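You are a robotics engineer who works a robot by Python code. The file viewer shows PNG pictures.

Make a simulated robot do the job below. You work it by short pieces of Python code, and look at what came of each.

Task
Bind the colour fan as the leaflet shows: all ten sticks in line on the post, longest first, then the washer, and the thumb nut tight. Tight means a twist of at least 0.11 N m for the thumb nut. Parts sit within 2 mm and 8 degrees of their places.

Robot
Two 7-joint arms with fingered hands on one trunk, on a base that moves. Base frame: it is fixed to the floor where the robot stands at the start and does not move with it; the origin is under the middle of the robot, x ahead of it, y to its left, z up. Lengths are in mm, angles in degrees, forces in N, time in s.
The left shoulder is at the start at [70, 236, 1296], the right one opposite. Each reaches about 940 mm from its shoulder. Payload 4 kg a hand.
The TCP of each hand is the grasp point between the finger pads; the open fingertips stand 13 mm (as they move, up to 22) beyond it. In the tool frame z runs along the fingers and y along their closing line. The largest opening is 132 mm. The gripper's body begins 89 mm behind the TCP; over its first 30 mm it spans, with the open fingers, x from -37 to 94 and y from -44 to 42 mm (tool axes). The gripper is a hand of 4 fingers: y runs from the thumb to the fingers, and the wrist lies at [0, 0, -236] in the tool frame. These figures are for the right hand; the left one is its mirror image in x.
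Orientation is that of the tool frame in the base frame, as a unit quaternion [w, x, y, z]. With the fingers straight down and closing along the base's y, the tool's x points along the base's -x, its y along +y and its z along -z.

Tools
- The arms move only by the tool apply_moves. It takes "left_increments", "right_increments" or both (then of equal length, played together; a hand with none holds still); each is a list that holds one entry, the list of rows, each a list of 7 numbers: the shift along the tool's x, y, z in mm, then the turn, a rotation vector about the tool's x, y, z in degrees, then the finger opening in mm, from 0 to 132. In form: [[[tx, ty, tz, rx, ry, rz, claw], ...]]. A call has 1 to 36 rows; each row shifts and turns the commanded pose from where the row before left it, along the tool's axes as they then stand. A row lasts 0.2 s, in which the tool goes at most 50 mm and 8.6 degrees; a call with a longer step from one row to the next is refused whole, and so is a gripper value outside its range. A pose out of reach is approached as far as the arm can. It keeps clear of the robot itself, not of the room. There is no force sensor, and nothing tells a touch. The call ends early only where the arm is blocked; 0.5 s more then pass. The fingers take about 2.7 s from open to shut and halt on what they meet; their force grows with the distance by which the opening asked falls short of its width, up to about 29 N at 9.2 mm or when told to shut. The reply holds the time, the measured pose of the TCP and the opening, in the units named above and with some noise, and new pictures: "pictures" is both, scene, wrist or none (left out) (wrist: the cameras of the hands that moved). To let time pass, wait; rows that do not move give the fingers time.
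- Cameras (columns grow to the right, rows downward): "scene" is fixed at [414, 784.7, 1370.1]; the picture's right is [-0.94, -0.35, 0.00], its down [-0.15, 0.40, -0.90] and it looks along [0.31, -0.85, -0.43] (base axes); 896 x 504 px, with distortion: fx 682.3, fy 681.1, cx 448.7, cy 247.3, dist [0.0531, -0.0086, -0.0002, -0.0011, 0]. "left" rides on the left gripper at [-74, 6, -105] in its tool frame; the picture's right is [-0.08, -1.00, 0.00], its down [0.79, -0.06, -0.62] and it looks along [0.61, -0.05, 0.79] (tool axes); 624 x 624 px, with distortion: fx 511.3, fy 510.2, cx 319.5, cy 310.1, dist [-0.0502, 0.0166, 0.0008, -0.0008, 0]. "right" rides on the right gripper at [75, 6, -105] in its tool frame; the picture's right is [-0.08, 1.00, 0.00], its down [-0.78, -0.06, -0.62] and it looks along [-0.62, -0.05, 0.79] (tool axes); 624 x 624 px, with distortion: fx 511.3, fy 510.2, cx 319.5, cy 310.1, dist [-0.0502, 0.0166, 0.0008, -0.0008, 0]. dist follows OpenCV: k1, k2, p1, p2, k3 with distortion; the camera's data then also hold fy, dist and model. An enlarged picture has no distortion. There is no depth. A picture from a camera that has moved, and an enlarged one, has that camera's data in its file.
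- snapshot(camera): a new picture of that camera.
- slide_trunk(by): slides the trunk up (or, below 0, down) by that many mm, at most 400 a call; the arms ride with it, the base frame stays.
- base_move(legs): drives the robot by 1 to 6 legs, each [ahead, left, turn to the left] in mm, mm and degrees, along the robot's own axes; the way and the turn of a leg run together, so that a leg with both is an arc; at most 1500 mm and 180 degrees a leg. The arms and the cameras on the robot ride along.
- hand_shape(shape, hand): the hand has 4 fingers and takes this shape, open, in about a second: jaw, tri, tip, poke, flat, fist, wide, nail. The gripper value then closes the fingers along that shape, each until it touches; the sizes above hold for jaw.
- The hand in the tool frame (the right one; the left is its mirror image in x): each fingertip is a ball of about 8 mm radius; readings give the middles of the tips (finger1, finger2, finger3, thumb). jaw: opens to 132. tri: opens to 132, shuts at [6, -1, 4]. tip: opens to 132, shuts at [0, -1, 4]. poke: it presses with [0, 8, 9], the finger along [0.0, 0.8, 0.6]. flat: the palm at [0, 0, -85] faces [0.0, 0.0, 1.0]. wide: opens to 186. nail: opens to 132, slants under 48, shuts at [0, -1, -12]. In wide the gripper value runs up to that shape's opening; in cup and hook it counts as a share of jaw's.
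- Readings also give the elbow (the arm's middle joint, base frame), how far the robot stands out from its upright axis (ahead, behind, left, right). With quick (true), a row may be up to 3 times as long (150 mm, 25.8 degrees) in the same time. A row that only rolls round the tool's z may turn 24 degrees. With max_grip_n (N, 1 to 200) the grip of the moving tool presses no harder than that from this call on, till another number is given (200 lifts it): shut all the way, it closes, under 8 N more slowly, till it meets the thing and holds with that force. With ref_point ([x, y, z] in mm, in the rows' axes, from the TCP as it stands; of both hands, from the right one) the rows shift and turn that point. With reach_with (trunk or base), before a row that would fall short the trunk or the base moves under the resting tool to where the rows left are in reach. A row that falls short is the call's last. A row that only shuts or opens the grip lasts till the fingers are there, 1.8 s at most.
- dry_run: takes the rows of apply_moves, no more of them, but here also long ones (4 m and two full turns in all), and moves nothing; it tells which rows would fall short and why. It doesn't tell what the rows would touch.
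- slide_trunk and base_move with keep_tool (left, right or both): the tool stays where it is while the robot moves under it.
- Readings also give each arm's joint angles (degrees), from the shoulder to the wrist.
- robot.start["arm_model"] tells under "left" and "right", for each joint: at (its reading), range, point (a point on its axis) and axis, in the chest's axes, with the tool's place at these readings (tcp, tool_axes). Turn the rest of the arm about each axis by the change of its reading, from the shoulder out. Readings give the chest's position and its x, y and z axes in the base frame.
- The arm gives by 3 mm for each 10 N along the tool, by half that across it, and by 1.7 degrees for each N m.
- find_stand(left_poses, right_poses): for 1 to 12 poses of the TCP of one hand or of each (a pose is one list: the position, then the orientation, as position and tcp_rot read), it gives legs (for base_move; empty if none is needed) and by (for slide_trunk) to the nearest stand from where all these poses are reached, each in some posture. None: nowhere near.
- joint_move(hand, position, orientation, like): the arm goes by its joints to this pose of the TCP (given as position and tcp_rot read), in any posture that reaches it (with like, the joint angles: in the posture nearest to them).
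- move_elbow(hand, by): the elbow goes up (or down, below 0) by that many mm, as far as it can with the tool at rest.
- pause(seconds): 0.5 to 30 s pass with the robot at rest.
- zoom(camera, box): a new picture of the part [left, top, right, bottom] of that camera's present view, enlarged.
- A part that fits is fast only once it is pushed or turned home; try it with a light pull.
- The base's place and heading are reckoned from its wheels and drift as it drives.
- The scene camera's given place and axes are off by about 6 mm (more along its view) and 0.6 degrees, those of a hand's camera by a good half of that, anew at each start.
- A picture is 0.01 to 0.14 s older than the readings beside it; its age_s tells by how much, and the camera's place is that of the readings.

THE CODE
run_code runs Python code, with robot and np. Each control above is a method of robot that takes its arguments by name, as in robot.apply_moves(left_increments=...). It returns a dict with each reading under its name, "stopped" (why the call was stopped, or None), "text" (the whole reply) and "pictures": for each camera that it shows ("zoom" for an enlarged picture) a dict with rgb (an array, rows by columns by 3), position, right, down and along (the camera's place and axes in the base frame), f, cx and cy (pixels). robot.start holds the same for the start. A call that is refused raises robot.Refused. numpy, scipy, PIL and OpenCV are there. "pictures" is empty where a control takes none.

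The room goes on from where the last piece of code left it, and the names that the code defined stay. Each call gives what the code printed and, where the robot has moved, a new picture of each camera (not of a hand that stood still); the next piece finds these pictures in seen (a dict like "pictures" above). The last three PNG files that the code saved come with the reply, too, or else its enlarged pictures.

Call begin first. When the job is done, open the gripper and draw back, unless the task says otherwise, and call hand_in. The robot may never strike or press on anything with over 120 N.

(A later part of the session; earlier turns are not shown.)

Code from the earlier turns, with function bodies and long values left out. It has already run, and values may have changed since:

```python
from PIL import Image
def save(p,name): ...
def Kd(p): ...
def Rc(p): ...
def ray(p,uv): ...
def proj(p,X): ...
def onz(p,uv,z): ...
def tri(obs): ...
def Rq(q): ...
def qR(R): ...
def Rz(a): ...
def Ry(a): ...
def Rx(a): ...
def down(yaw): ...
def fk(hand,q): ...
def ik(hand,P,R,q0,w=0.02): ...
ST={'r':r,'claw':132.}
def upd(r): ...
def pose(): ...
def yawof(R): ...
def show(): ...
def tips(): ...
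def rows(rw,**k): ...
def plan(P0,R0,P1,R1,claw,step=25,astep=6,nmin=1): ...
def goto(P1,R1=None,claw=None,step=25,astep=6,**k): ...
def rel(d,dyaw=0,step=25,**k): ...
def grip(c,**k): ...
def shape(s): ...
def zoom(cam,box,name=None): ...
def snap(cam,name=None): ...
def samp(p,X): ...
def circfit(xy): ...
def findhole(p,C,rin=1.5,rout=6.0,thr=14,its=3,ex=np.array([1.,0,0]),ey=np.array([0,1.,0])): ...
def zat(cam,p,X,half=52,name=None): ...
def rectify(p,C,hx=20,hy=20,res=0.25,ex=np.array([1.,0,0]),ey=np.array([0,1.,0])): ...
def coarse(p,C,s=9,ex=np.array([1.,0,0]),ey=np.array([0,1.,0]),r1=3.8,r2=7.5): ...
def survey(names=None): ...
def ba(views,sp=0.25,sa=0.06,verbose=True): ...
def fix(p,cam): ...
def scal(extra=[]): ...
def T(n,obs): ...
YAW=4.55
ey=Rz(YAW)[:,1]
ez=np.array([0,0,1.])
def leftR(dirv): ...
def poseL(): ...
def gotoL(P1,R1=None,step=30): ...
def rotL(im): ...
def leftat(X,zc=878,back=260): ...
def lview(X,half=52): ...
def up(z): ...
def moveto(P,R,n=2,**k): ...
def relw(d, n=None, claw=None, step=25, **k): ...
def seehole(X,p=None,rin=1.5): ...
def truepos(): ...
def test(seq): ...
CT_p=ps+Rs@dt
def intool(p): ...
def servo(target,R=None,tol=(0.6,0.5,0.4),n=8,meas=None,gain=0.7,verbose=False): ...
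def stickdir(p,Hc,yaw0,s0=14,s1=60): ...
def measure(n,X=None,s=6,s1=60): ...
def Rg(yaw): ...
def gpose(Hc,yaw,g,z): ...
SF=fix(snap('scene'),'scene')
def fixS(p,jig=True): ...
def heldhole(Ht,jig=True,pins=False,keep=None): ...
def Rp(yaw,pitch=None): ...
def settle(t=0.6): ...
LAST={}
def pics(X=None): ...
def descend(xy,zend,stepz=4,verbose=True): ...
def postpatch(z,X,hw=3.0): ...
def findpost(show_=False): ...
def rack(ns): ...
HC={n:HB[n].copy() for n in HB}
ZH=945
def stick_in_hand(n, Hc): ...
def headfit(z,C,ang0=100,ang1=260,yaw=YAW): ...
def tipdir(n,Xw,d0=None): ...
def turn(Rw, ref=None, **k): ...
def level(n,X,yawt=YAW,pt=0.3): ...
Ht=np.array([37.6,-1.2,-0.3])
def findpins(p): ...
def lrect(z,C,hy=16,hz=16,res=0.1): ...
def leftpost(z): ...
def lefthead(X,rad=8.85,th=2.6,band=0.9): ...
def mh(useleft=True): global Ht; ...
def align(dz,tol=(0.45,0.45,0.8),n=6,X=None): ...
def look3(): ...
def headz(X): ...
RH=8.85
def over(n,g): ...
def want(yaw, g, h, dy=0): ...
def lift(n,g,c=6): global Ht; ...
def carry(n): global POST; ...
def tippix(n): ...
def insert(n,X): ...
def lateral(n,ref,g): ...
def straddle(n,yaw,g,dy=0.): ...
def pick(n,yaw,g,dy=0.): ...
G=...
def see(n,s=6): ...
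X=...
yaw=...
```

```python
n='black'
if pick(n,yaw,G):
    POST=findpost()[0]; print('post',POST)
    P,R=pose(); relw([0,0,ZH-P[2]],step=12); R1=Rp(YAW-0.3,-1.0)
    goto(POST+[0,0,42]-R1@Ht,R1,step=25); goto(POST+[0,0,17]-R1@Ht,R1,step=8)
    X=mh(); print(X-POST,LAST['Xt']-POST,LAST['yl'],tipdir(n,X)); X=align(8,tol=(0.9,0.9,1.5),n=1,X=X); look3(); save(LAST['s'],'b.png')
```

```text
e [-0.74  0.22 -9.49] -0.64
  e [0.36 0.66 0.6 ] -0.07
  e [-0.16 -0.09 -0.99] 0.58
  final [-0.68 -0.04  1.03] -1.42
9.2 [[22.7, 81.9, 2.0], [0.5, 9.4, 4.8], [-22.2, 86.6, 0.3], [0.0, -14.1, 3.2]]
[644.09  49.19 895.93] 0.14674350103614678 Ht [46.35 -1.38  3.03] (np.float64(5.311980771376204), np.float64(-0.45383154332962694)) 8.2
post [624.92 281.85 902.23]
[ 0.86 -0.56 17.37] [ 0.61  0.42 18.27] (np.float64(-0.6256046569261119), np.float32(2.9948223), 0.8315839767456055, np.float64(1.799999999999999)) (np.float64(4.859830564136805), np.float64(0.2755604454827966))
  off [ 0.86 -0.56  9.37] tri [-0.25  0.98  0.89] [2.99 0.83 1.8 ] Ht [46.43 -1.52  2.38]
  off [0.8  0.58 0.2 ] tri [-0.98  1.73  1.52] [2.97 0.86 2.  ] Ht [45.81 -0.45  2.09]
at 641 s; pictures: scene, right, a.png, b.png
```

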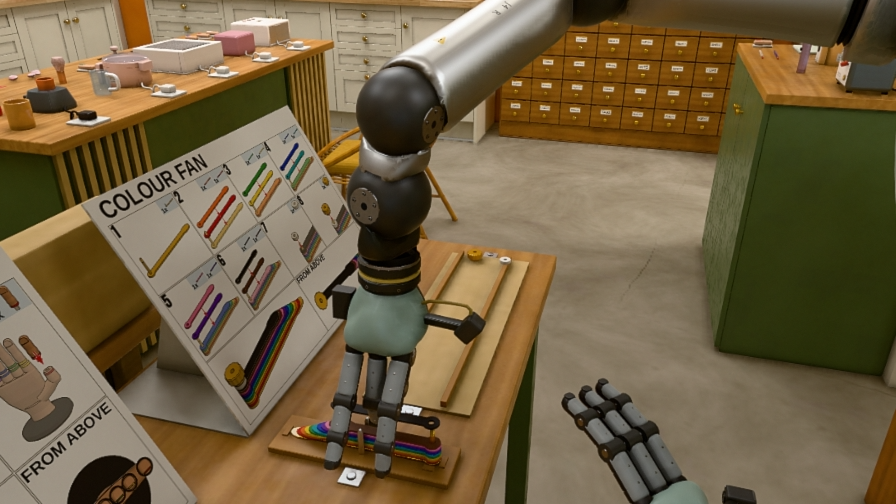

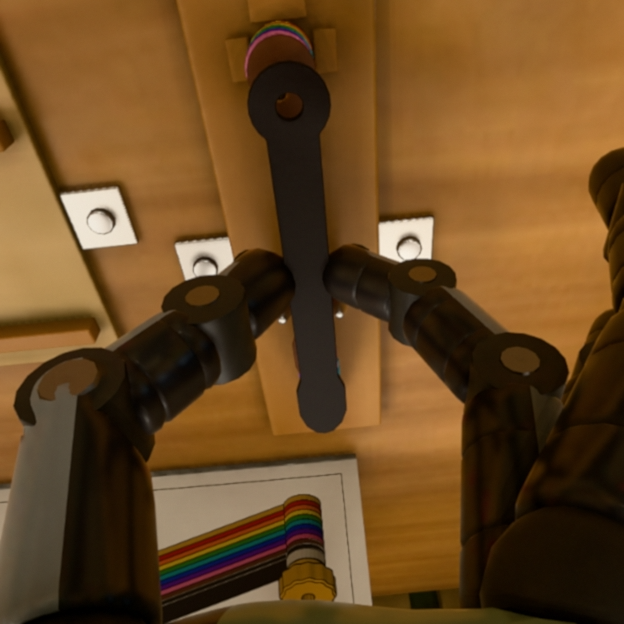

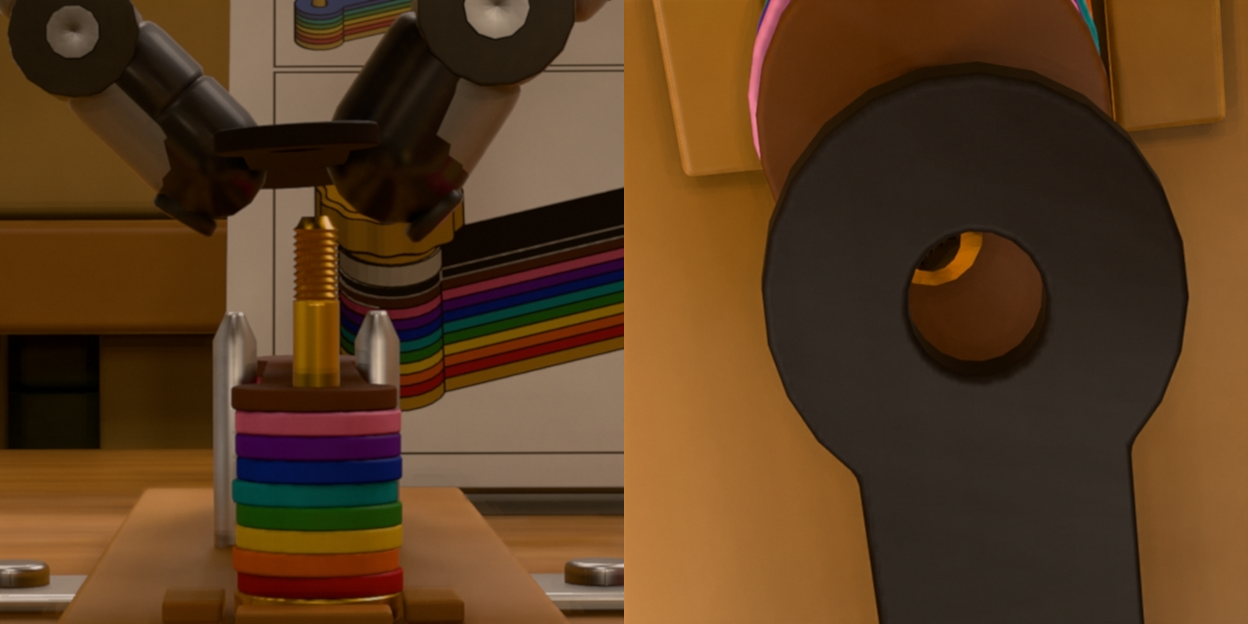

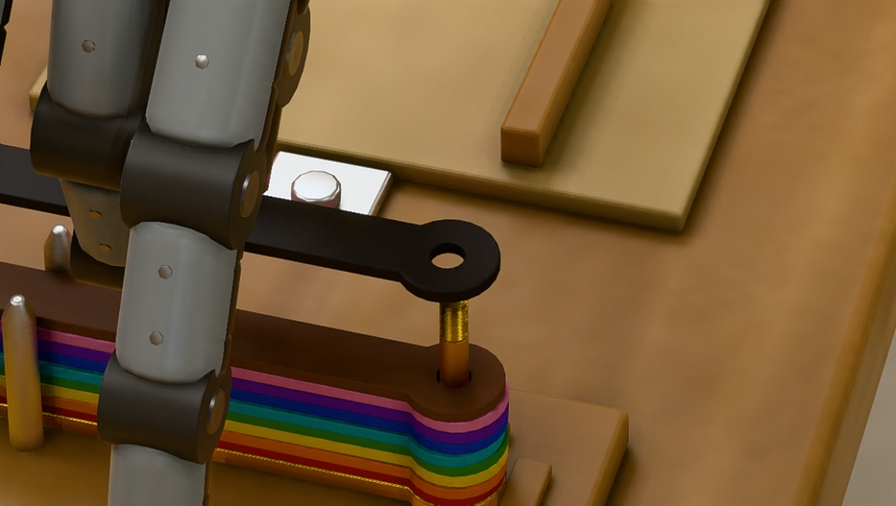

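```python
def alongscene(y):
    s=LAST['s']; o,v=ray(s,proj(s,LAST['f2'][0])); return o+v*((POST-o)@ey+y)/(v@ey)
X=alongscene(1.95); print(X-POST)
relw(POST+[0,0,4.6]-X,n=3); X=mh(); print(X-POST,LAST['Xt']-POST,ST['r']['right_gripper_width'],tips().tolist()); look3()
```

```text
[0.23 1.97 9.47]
[ 1.5  -3.53  2.19] [-0.24 -1.56  3.83] 9.0 [[22.3, 76.9, 2.6], [-0.1, 11.3, 4.5], [-22.2, 86.6, 0.3], [0.0, -14.1, 3.2]]
at 642 s; pictures: scene, right, a.png
```

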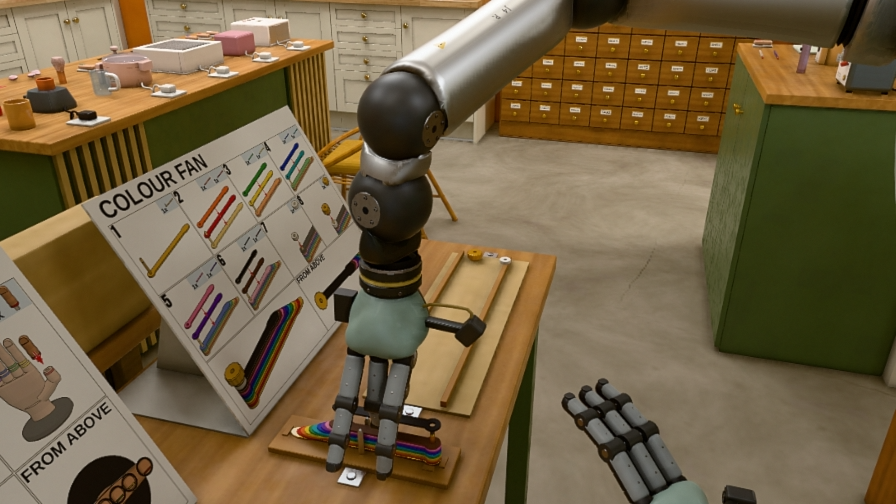

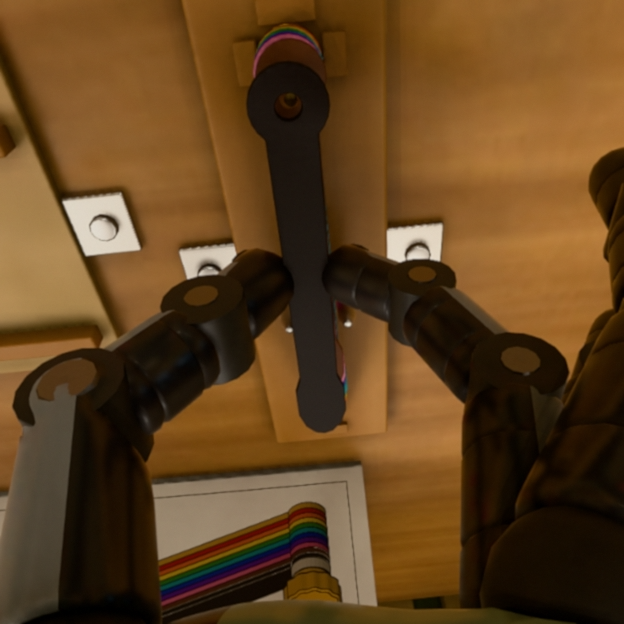

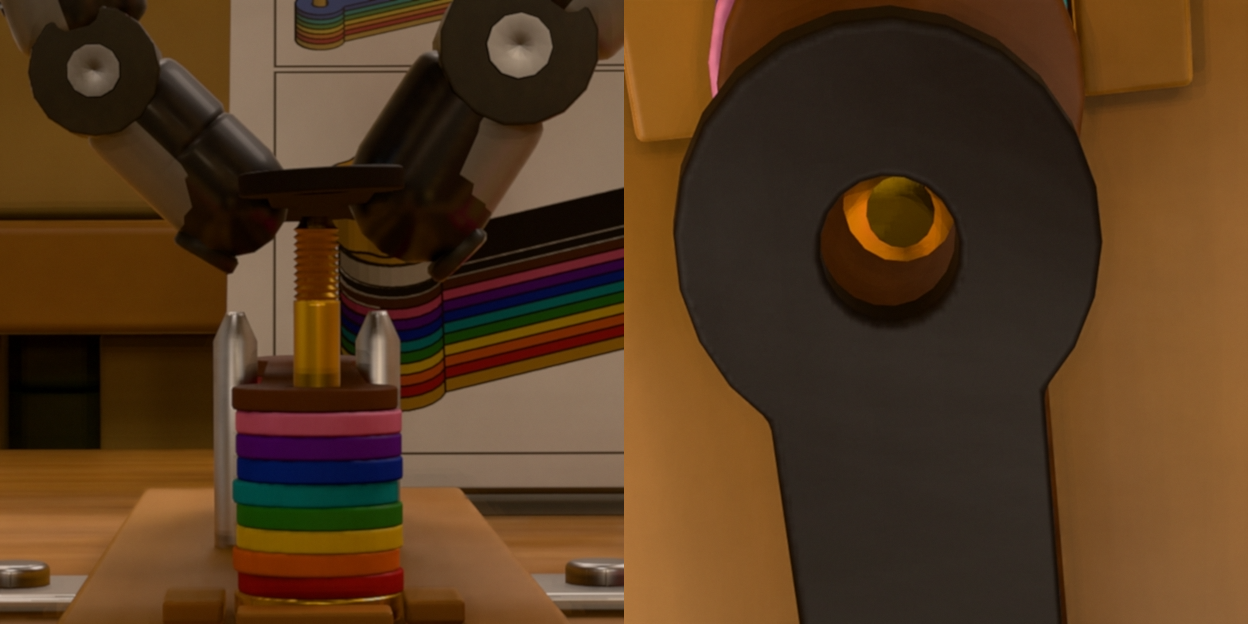

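```python
X=alongscene(-0.53); print(X-POST)
if insert('black',X):
    zw=fix(zat('scene',SF,[700,-182,868],half=74),'scene'); save(zw,'c.png')
```

```text
[ 0.27 -0.51  4.94]
  tip moved px [ 0.29 -0.75] 8.3
  tip moved px [ 0.82 -0.9 ] 8.2
  tip moved px [ 0.32 -0.74] 8.7
at 653 s; pictures: scene, right, a.png, b.png, c.png
```

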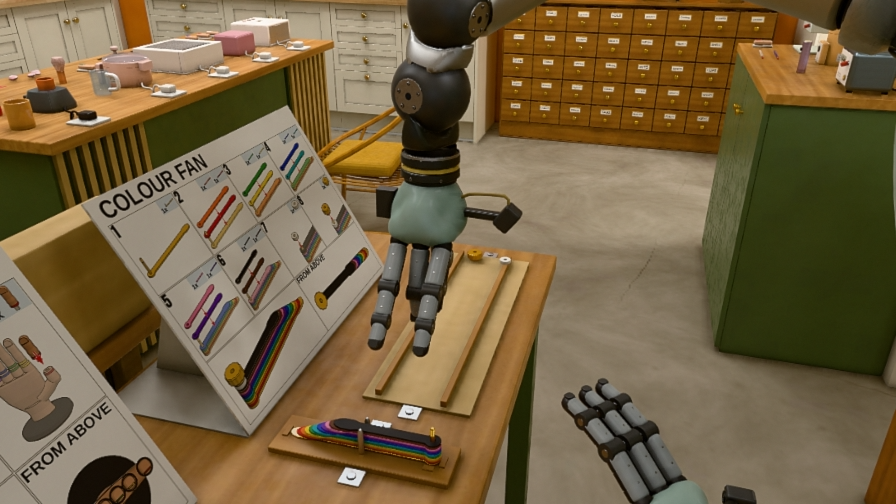

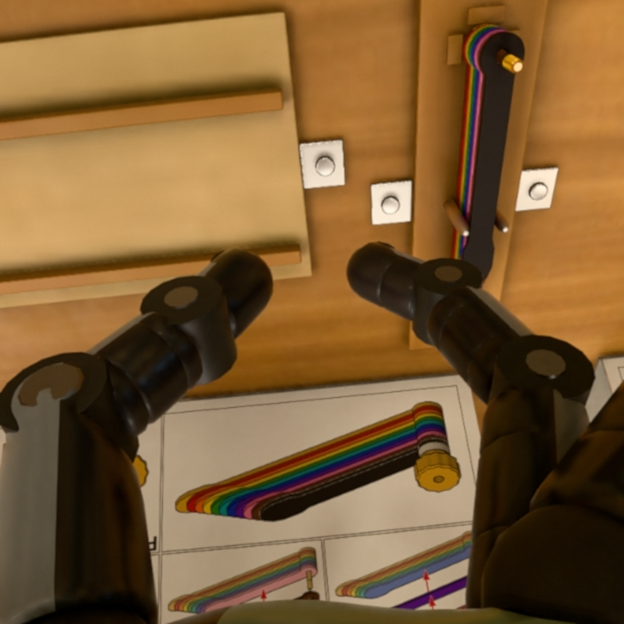

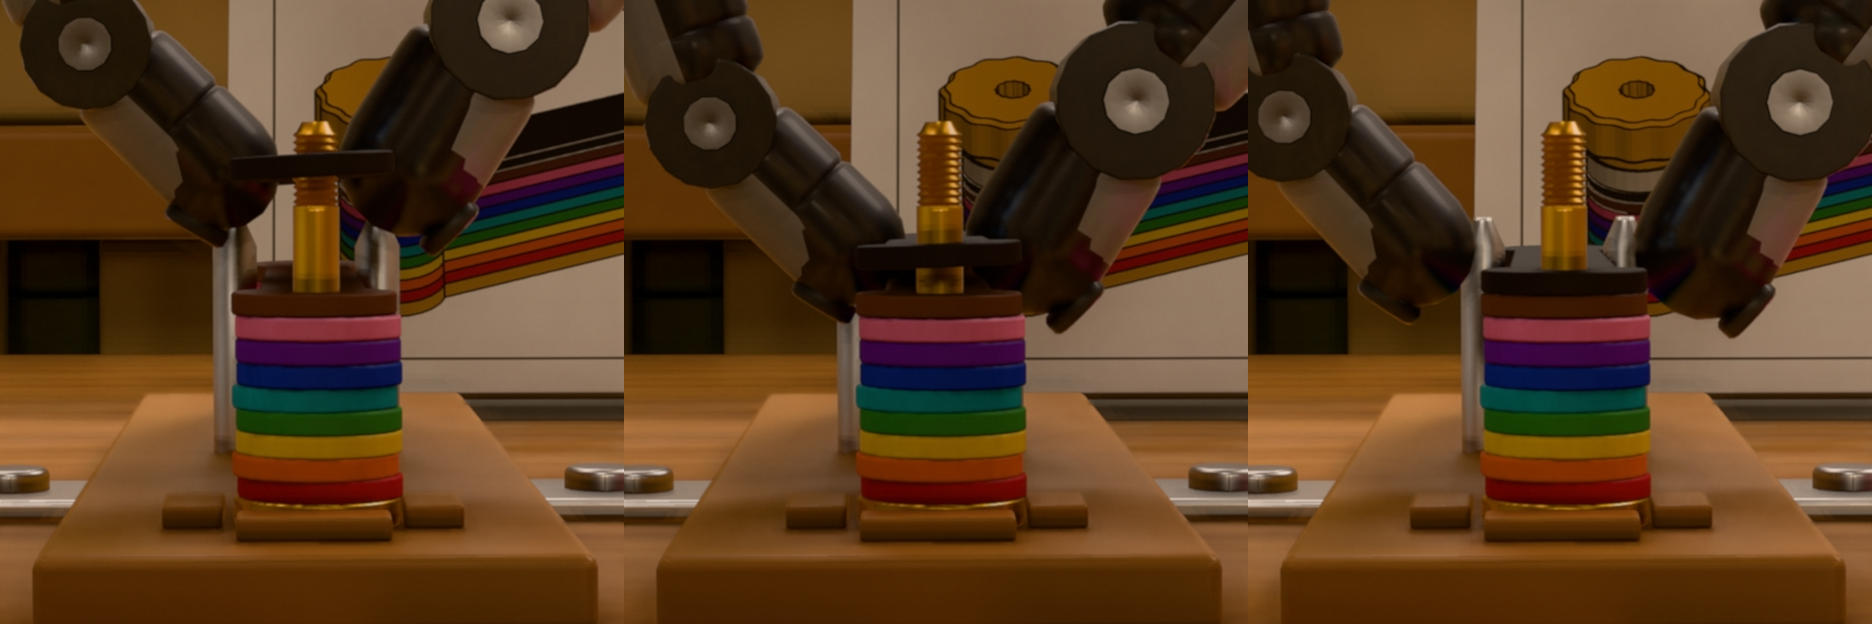

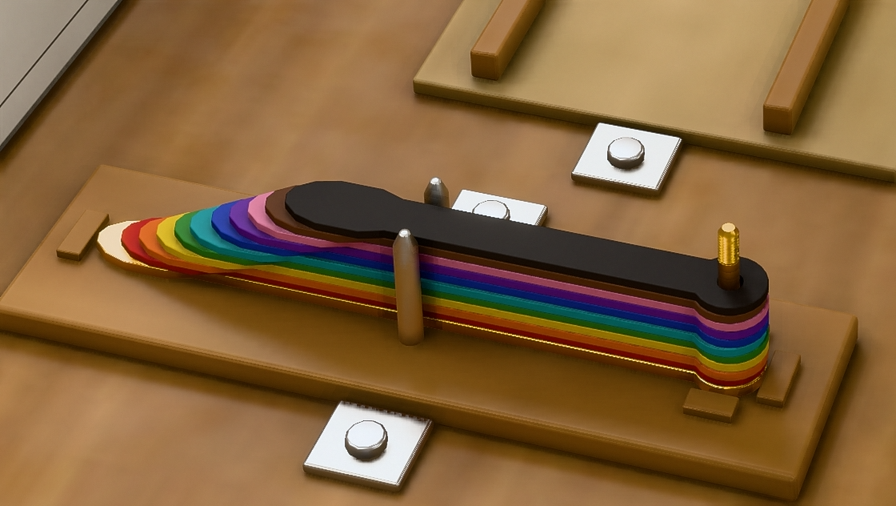

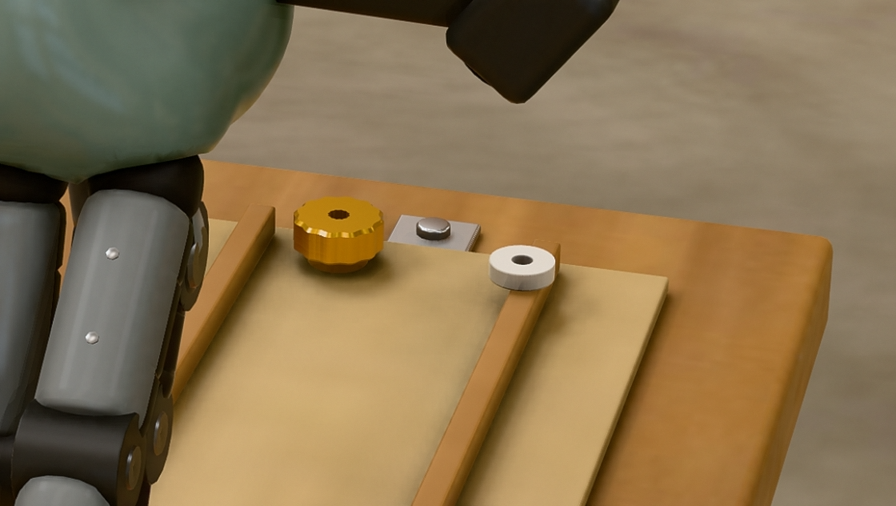

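```python
YW=YAW+90
W0=np.array([679,-179,870.3]); N0=np.array([733,-187,869.])
grip(32)
goto([680,-100,990],Rg(YAW+45),step=35); goto([690,-185,915],Rg(YW),step=20); settle(); show()
p=fix(snap('right'),'right')
for nm,X0 in (('washer',W0),('nut',N0)):
    z=fix(zat('right',p,X0,half=70),'right'); s=zw
    C,sc=coarse(z,X0,s=5,r2=7); f=findhole(z,C); C2,sc2=coarse(s,X0,s=4,r2=7); f2=findhole(s,C2)
    print(nm,sc,f,sc2,f2); LAST[nm]=(z,f,f2)
    print(tri([(z,proj(z,f[0])),(s,proj(s,f2[0]))]))
Image.fromarray(np.hstack([LAST['washer'][0]['rgb'],LAST['nut'][0]['rgb']])).save('a.png')
```

```text
t 659.0 P [ 690.5 -184.6  915.6] yaw 94.38 z [-0.06 -0.01 -1.  ] w 30.8 q [103.6, 49.8, -127.9, 75.2, -69.0, 16.4, -69.6]
washer 41.88333 (array([ 679.17, -182.82,  870.3 ]), np.float64(2.9609363074514032), np.float64(0.001565624997142523)) 58.3061 (array([ 678.7 , -180.57,  870.3 ]), np.float64(3.013754539582673), np.float64(0.05191520481878453))
(array([ 679.13, -182.33,  869.39]), array([0.05, 0.05]))
nut 7.2435474 (array([ 734.9 , -191.06,  869.  ]), np.float64(2.9842024320273346), np.float64(0.0629913089456271)) 4.0861006 (array([ 735.39, -192.44,  869.  ]), np.float64(3.397962394440635), np.float64(0.3254559509305346))
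(array([ 734.89, -191.28,  869.56]), array([0.13, 0.13]))
at 659 s; pictures: scene, right, a.png
```

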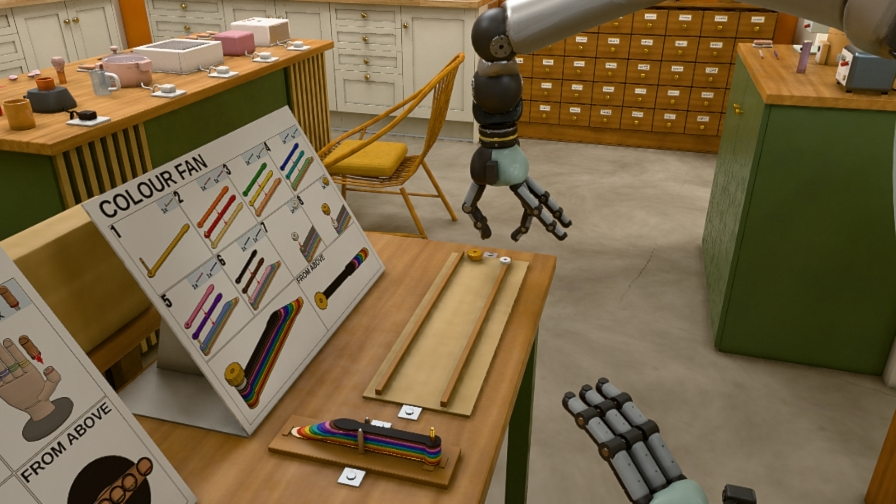

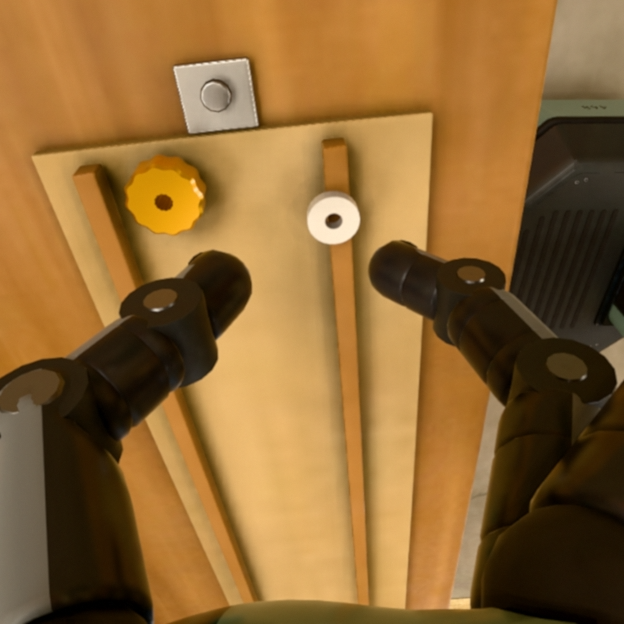

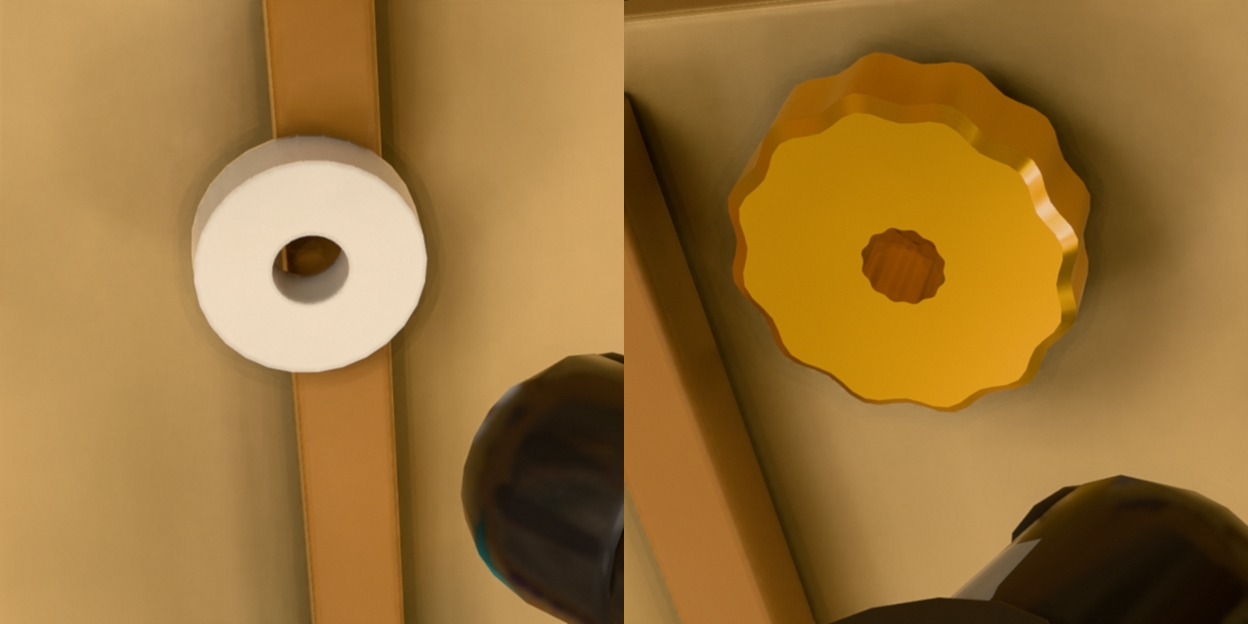

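```python
WC=np.array([679.1,-182.3,869.5]); NC=np.array([734.9,-191.3,869.5])
def seeobj(X,half=70,r2=7):
    p=fix(snap('right'),'right'); z=fix(zat('right',p,X,half=half),'right'); C,sc=coarse(z,X,s=5,r2=r2); f=findhole(z,C)
    P,R=pose(); v=f[0]-z['position']; dT=(z['position']-R@CT_p)[2]-P[2]; k=1+0.45*dT/v[2]; LAST['p']=p; LAST['z']=z; LAST['f']=f
    return v*k+R@CT_p
def approach(X,yaw,zt,hs=(14,3,0)):
    # zt: wanted depth of the thing's top below the TCP
    for h in hs:
        w=seeobj(X); e=w-(Rz(yaw)[:,1]*(-0.35)+ez*(-zt-h)); print('  e',e)
        relw(e,step=4,n=max(2,int(np.ceil(np.linalg.norm(e)/4)))); settle(0.5)
    w=seeobj(X); e=w-(Rz(yaw)[:,1]*(-0.35)+ez*(-zt)); print('  final',e); return e
grip(26)
e=approach(WC,YW,1.8,hs=(18,12,3,0)); show()
zat('scene',SF,WC,half=74,name='b.png'); save(LAST['z'],'a.png')
```

```text
e [-10.31   4.13 -25.5 ]
  e [-0.87  0.18 -5.63]
  e [ 0.49  0.07 -9.81]
  e [-0.74  0.08 -2.96]
  final [ 0.2  -0.   -0.24]
t 666.0 P [ 678.1 -181.3  871.4] yaw 94.38 z [-0.06 -0.01 -1.  ] w 25.3 q [98.6, 50.2, -127.4, 75.9, -64.6, 13.8, -68.0]
at 666 s; pictures: scene, right, b.png, a.png
```

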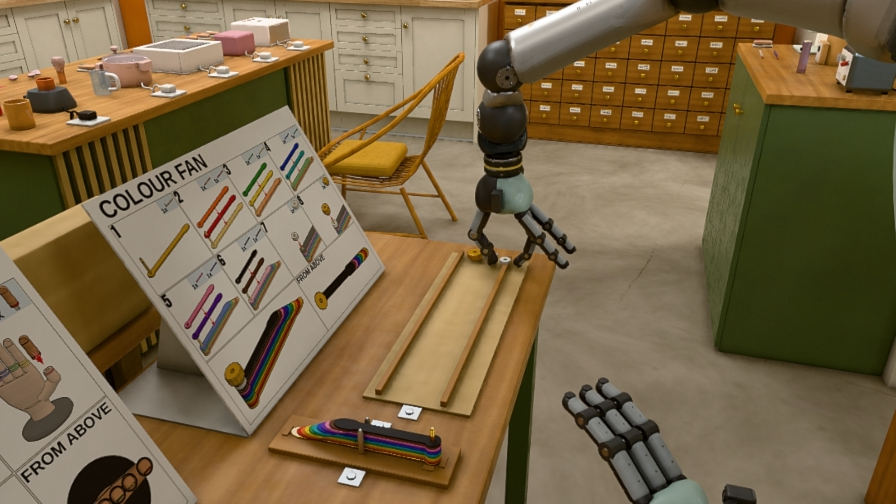

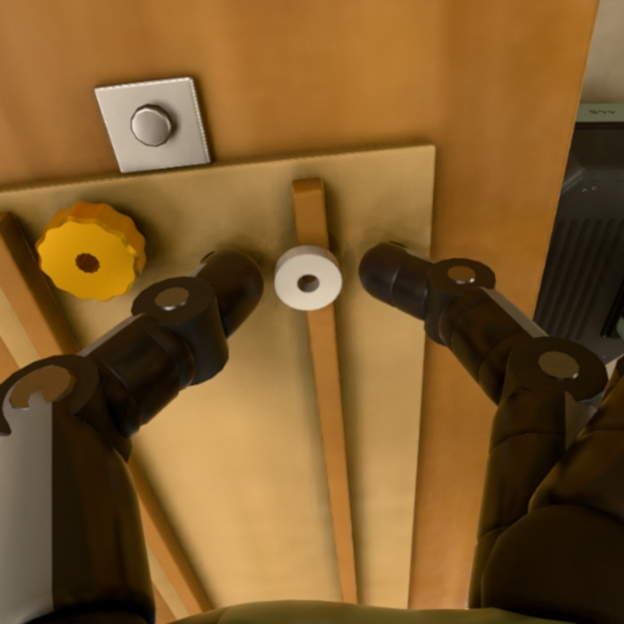

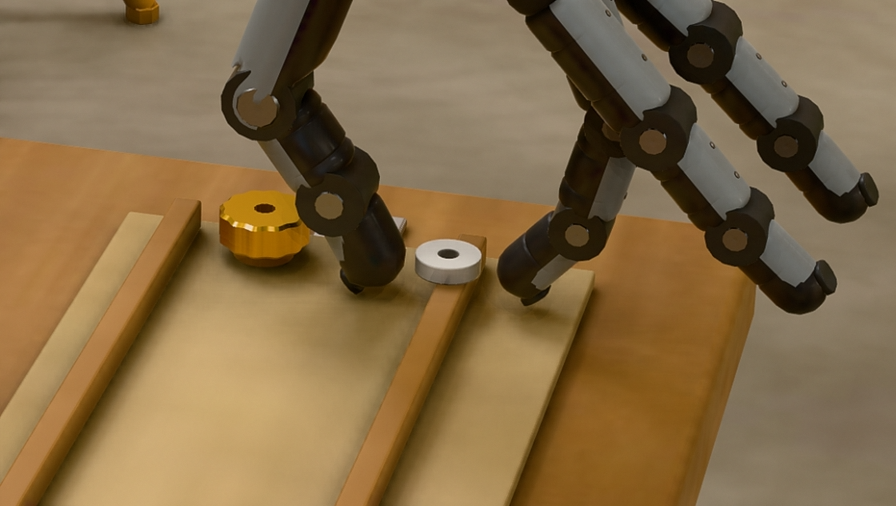

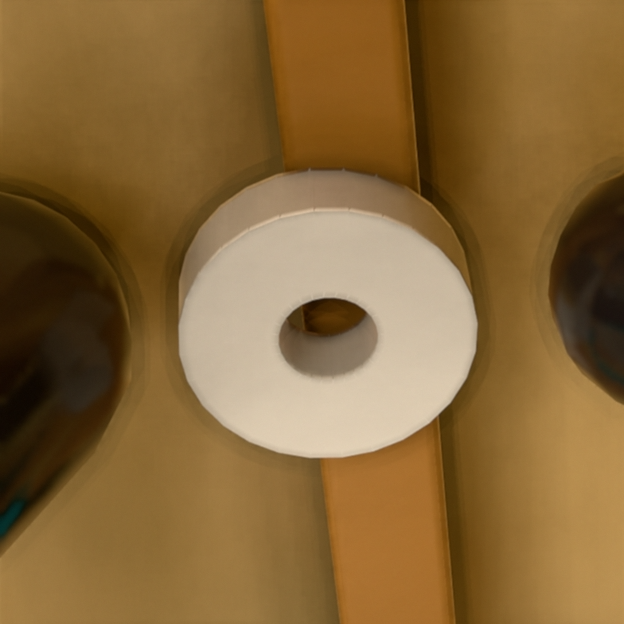

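```python
grip(13.5); grip(13.5); print(ST['r']['right_gripper_width'],tips().tolist())
relw([0,0,6],step=2); settle(0.5)
a=zat('scene',SF,WC,half=74)['rgb'][130:400]
relw([0,0,20],step=5); settle(0.5); print(ST['r']['right_gripper_width'],tips().tolist())
b=zat('scene',SF,WC+[0,0,25],half=74)['rgb'][130:400]; Image.fromarray(np.vstack([a,b])).save('b.png')
p=fix(snap('right'),'right'); zat('right',p,pose()[0],half=70,name='a.png')
```

```text
15.1 [[22.6, 86.8, 0.1], [-0.4, 14.0, 5.3], [-22.8, 83.8, 2.2], [-0.1, -15.8, 2.5]]
15.3 [[22.8, 77.5, 3.2], [0.1, 14.4, 3.5], [-22.7, 88.6, -1.4], [-0.4, -17.2, 3.5]]
at 671 s; pictures: scene, right, b.png, a.png
```

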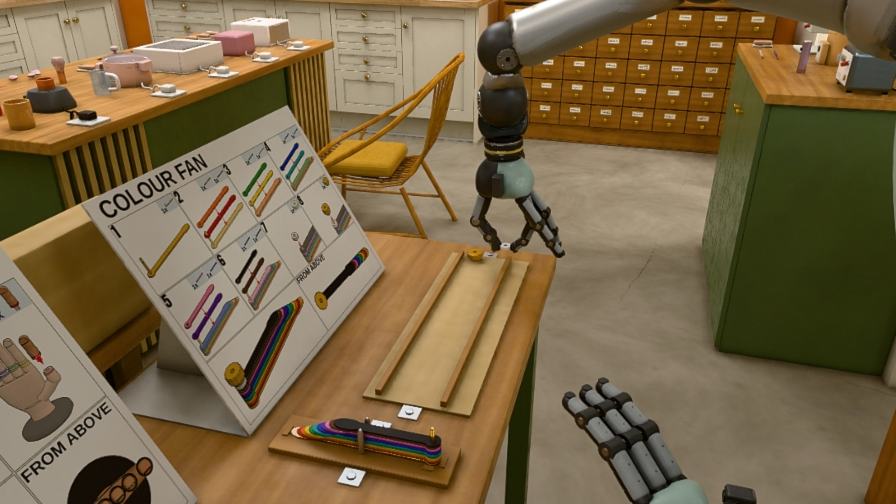

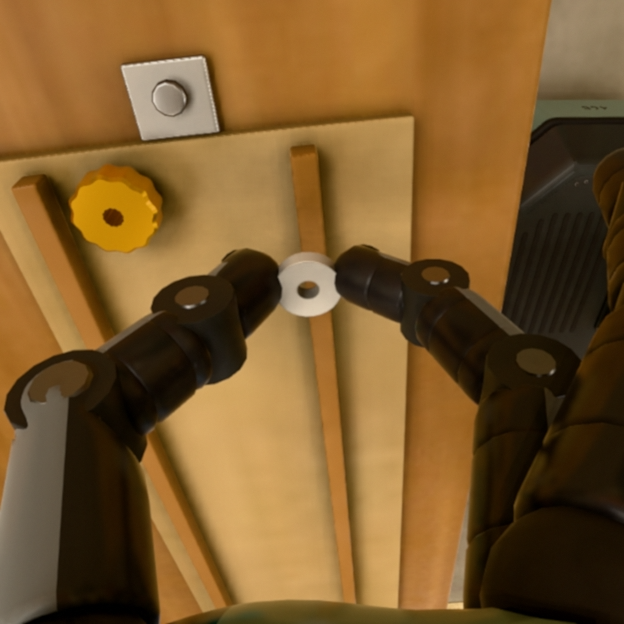

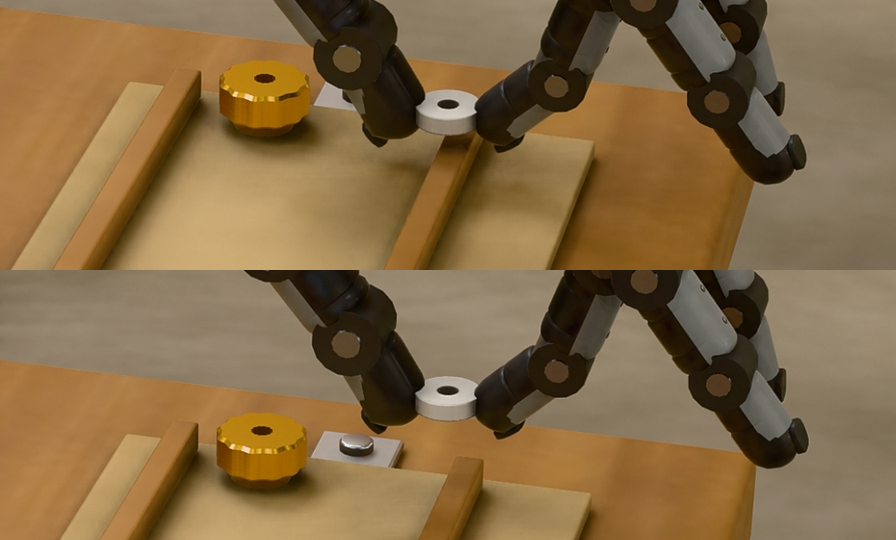

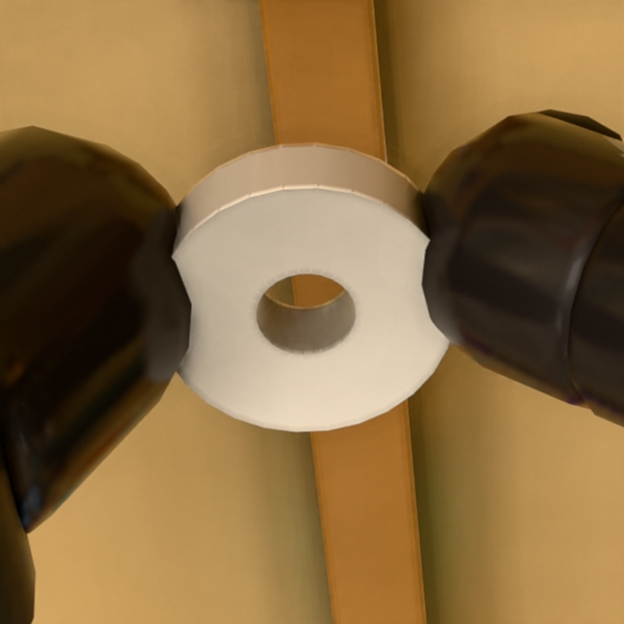

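```python
POST=findpost()[0]; print(POST)
P,R=pose(); Ht=np.array([-0.8,-0.8,1.2]); res=heldhole(Ht,jig=False,keep=LAST); print(res); Ht=R.T@(res[0]-LAST['z']['position'])+CT_p; print(Ht)
relw([0,0,50],step=12); R1=Rg(140)
goto(POST+[0,0,45]-R1@Ht,R1,step=20,astep=4); goto(POST+[0,0,19]-R1@Ht,R1,step=8); settle(); show()
res=heldhole(Ht,keep=LAST); print(res,res[0]-POST); look3(); save(LAST['s'],'b.png'); print(ST['r']['right_gripper_width'])
```

```text
[624.73 281.79 902.23]
(array([ 679.25, -180.15,  896.24]), np.float64(0.1366103203755267), array([ 0.2 , -0.53, -0.08]), (np.float64(3.03), np.float64(3.38)))
[-1.05 -0.98  0.35]
t 680.2 P [623.3 280.8 920.3] yaw 140.12 z [-0.04 -0.04 -1.  ] w 13.9 q [99.9, 2.6, -114.9, 88.4, -68.6, 12.4, -54.8]
(array([623.33, 282.1 , 921.09]), np.float64(0.5313699314833947), array([-0.81, -0.96, -0.85]), (np.float64(2.95), np.float64(3.23))) [-1.41  0.31 18.86]
13.9
at 680 s; pictures: scene, right, a.png, b.png
```

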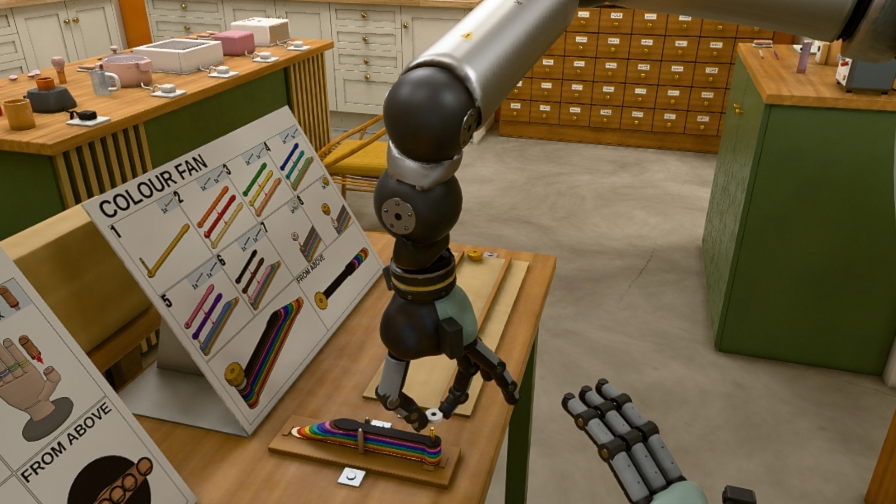

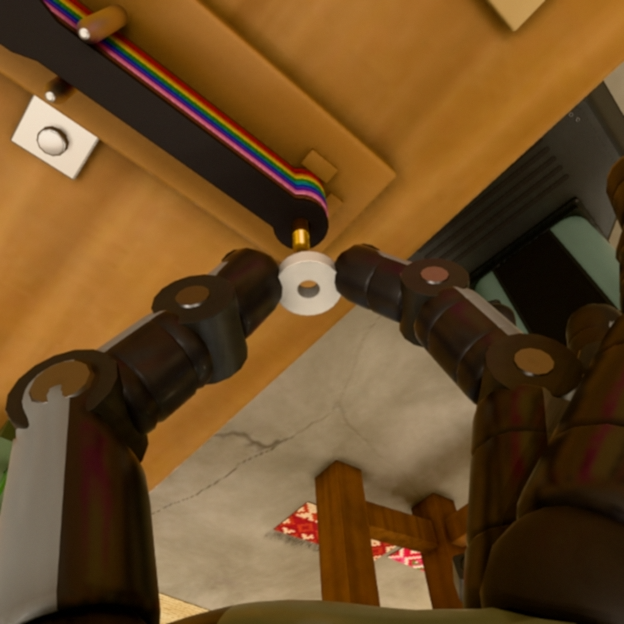

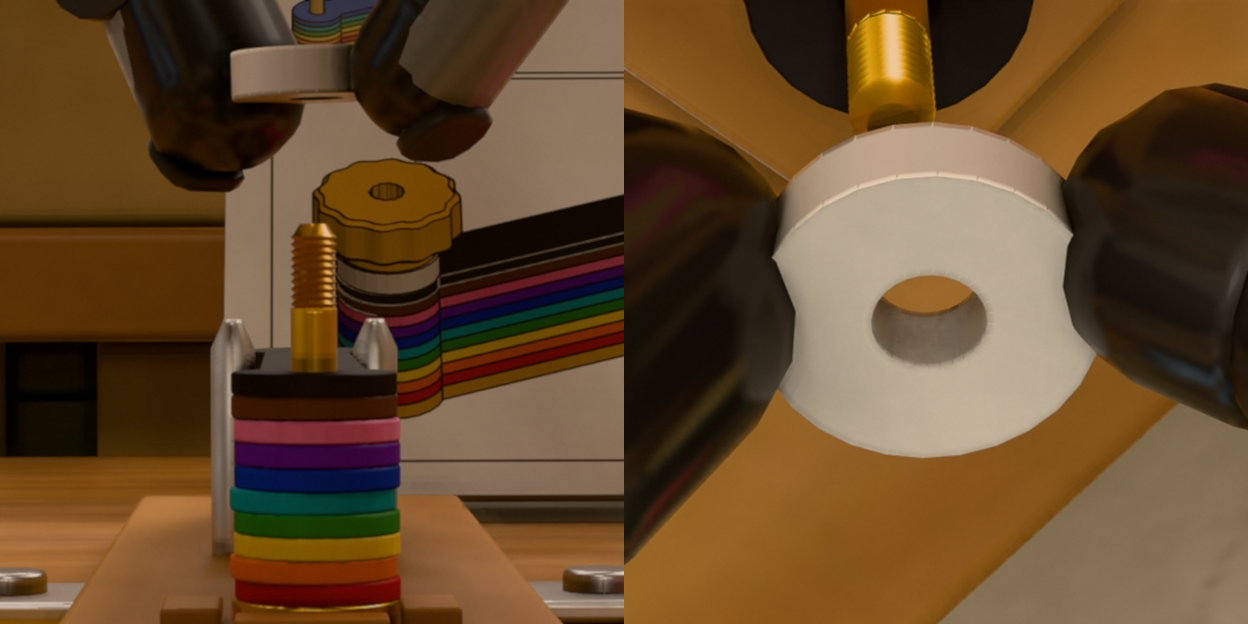

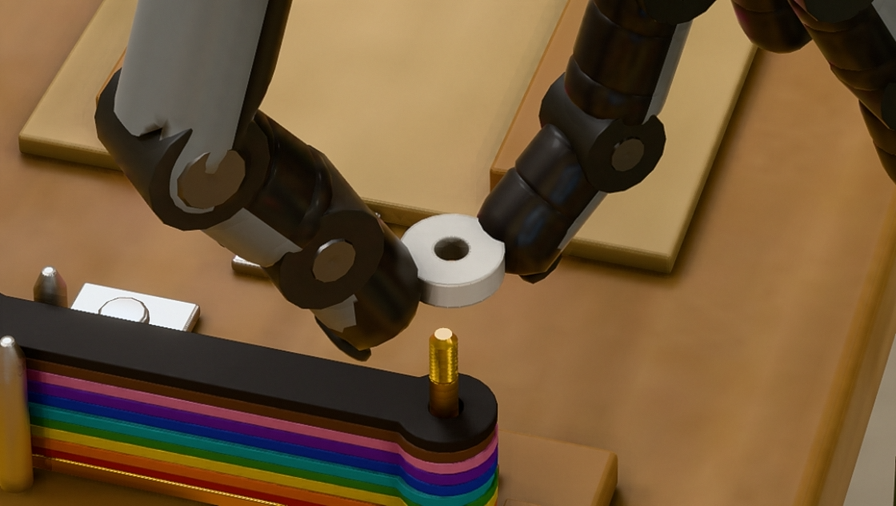

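```python
X=alongscene(-0.35); print(X-POST)
relw(POST+[0,0,7.3]-X,n=4); settle(); res=heldhole(Ht,keep=LAST); print(res[0]-POST,res[1],alongscene(0)-POST,ST['r']['right_gripper_width'],tips().tolist()); look3(); save(LAST['s'],'b.png')
```

```text
[-1.37 -0.46 18.35]
[-0.04  0.36  8.54] 0.6845006135109918 [0.45 0.04 8.02] 14.7 [[22.4, 88.8, -1.5], [-0.3, 14.2, 5.2], [-22.9, 88.7, -1.4], [-0.3, -17.1, 3.7]]
at 682 s; pictures: scene, right, a.png, b.png
```

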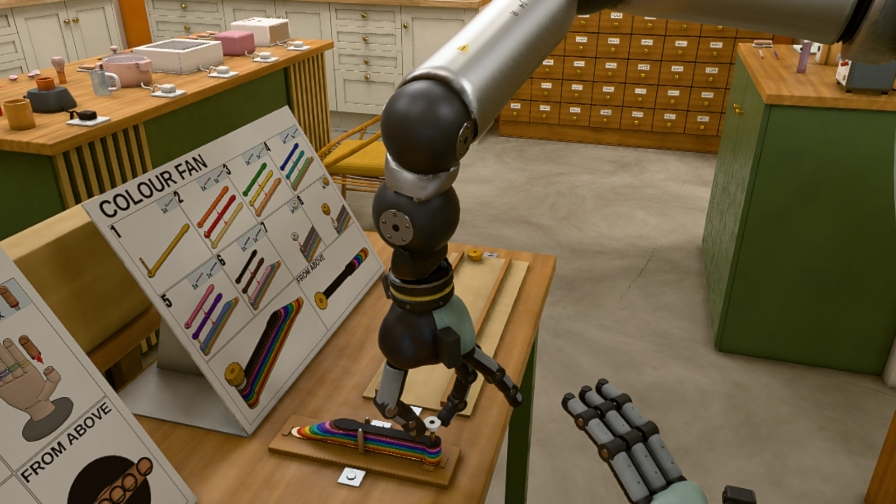

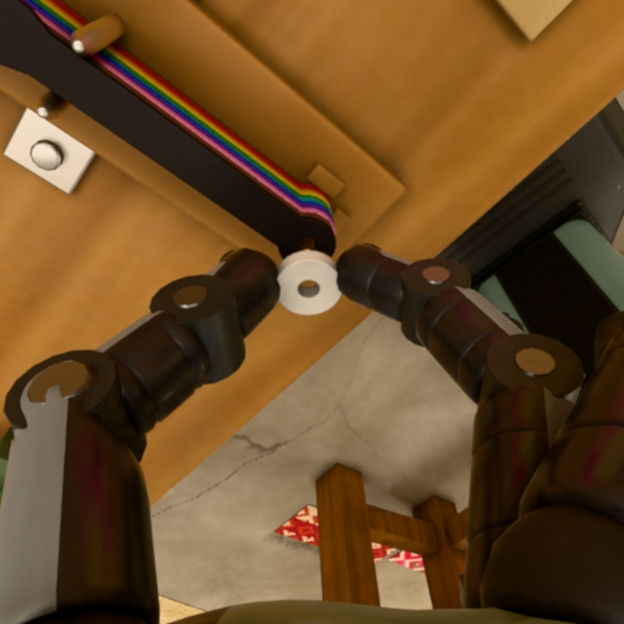

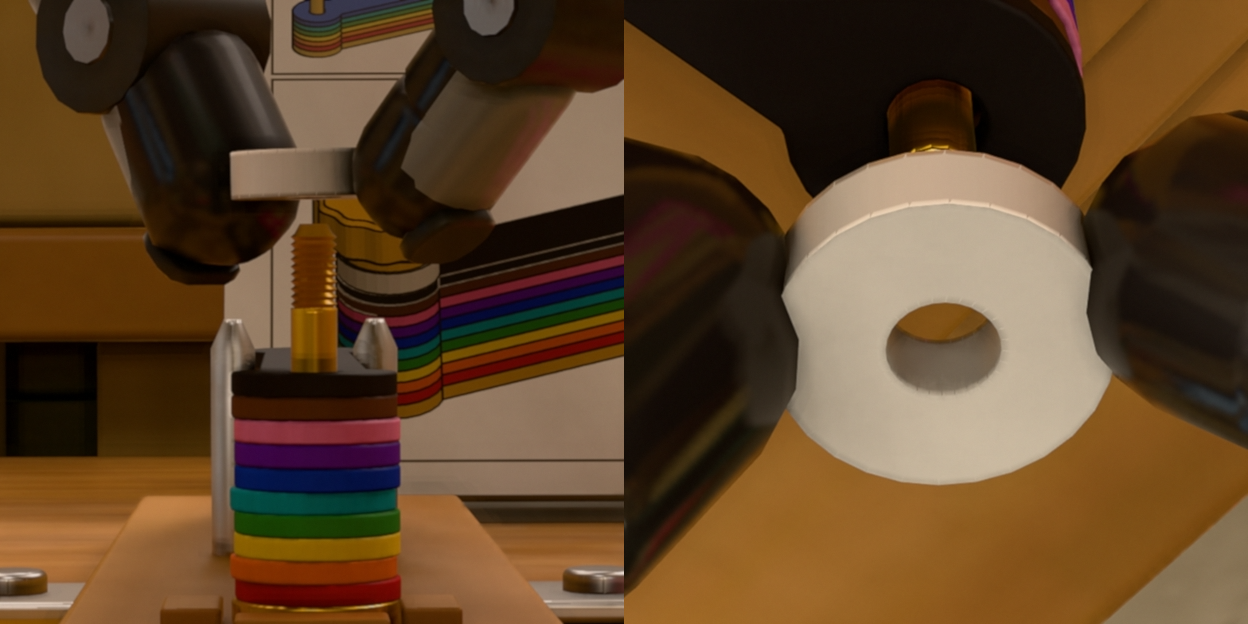

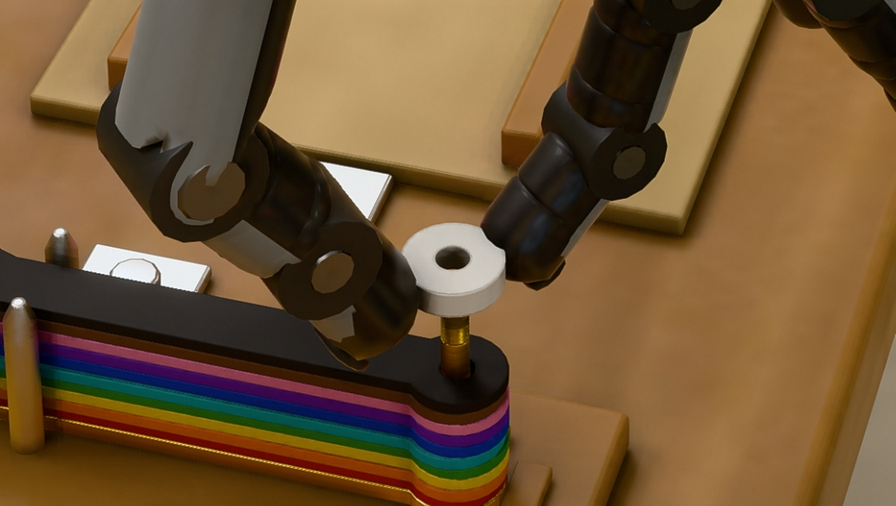

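```python
relw([-0.55,0.15,-2],n=2); relw([0,0,-7],n=5); settle(); print(ST['r']['right_gripper_width'])
p=fix(snap('right'),'right'); LAST['z']=fix(zat('right',p,pose()[0],half=60),'right'); look3(); zat('scene',SF,POST,half=74,name='b.png')
```

```text
14.2
at 685 s; pictures: scene, right, a.png, b.png
```

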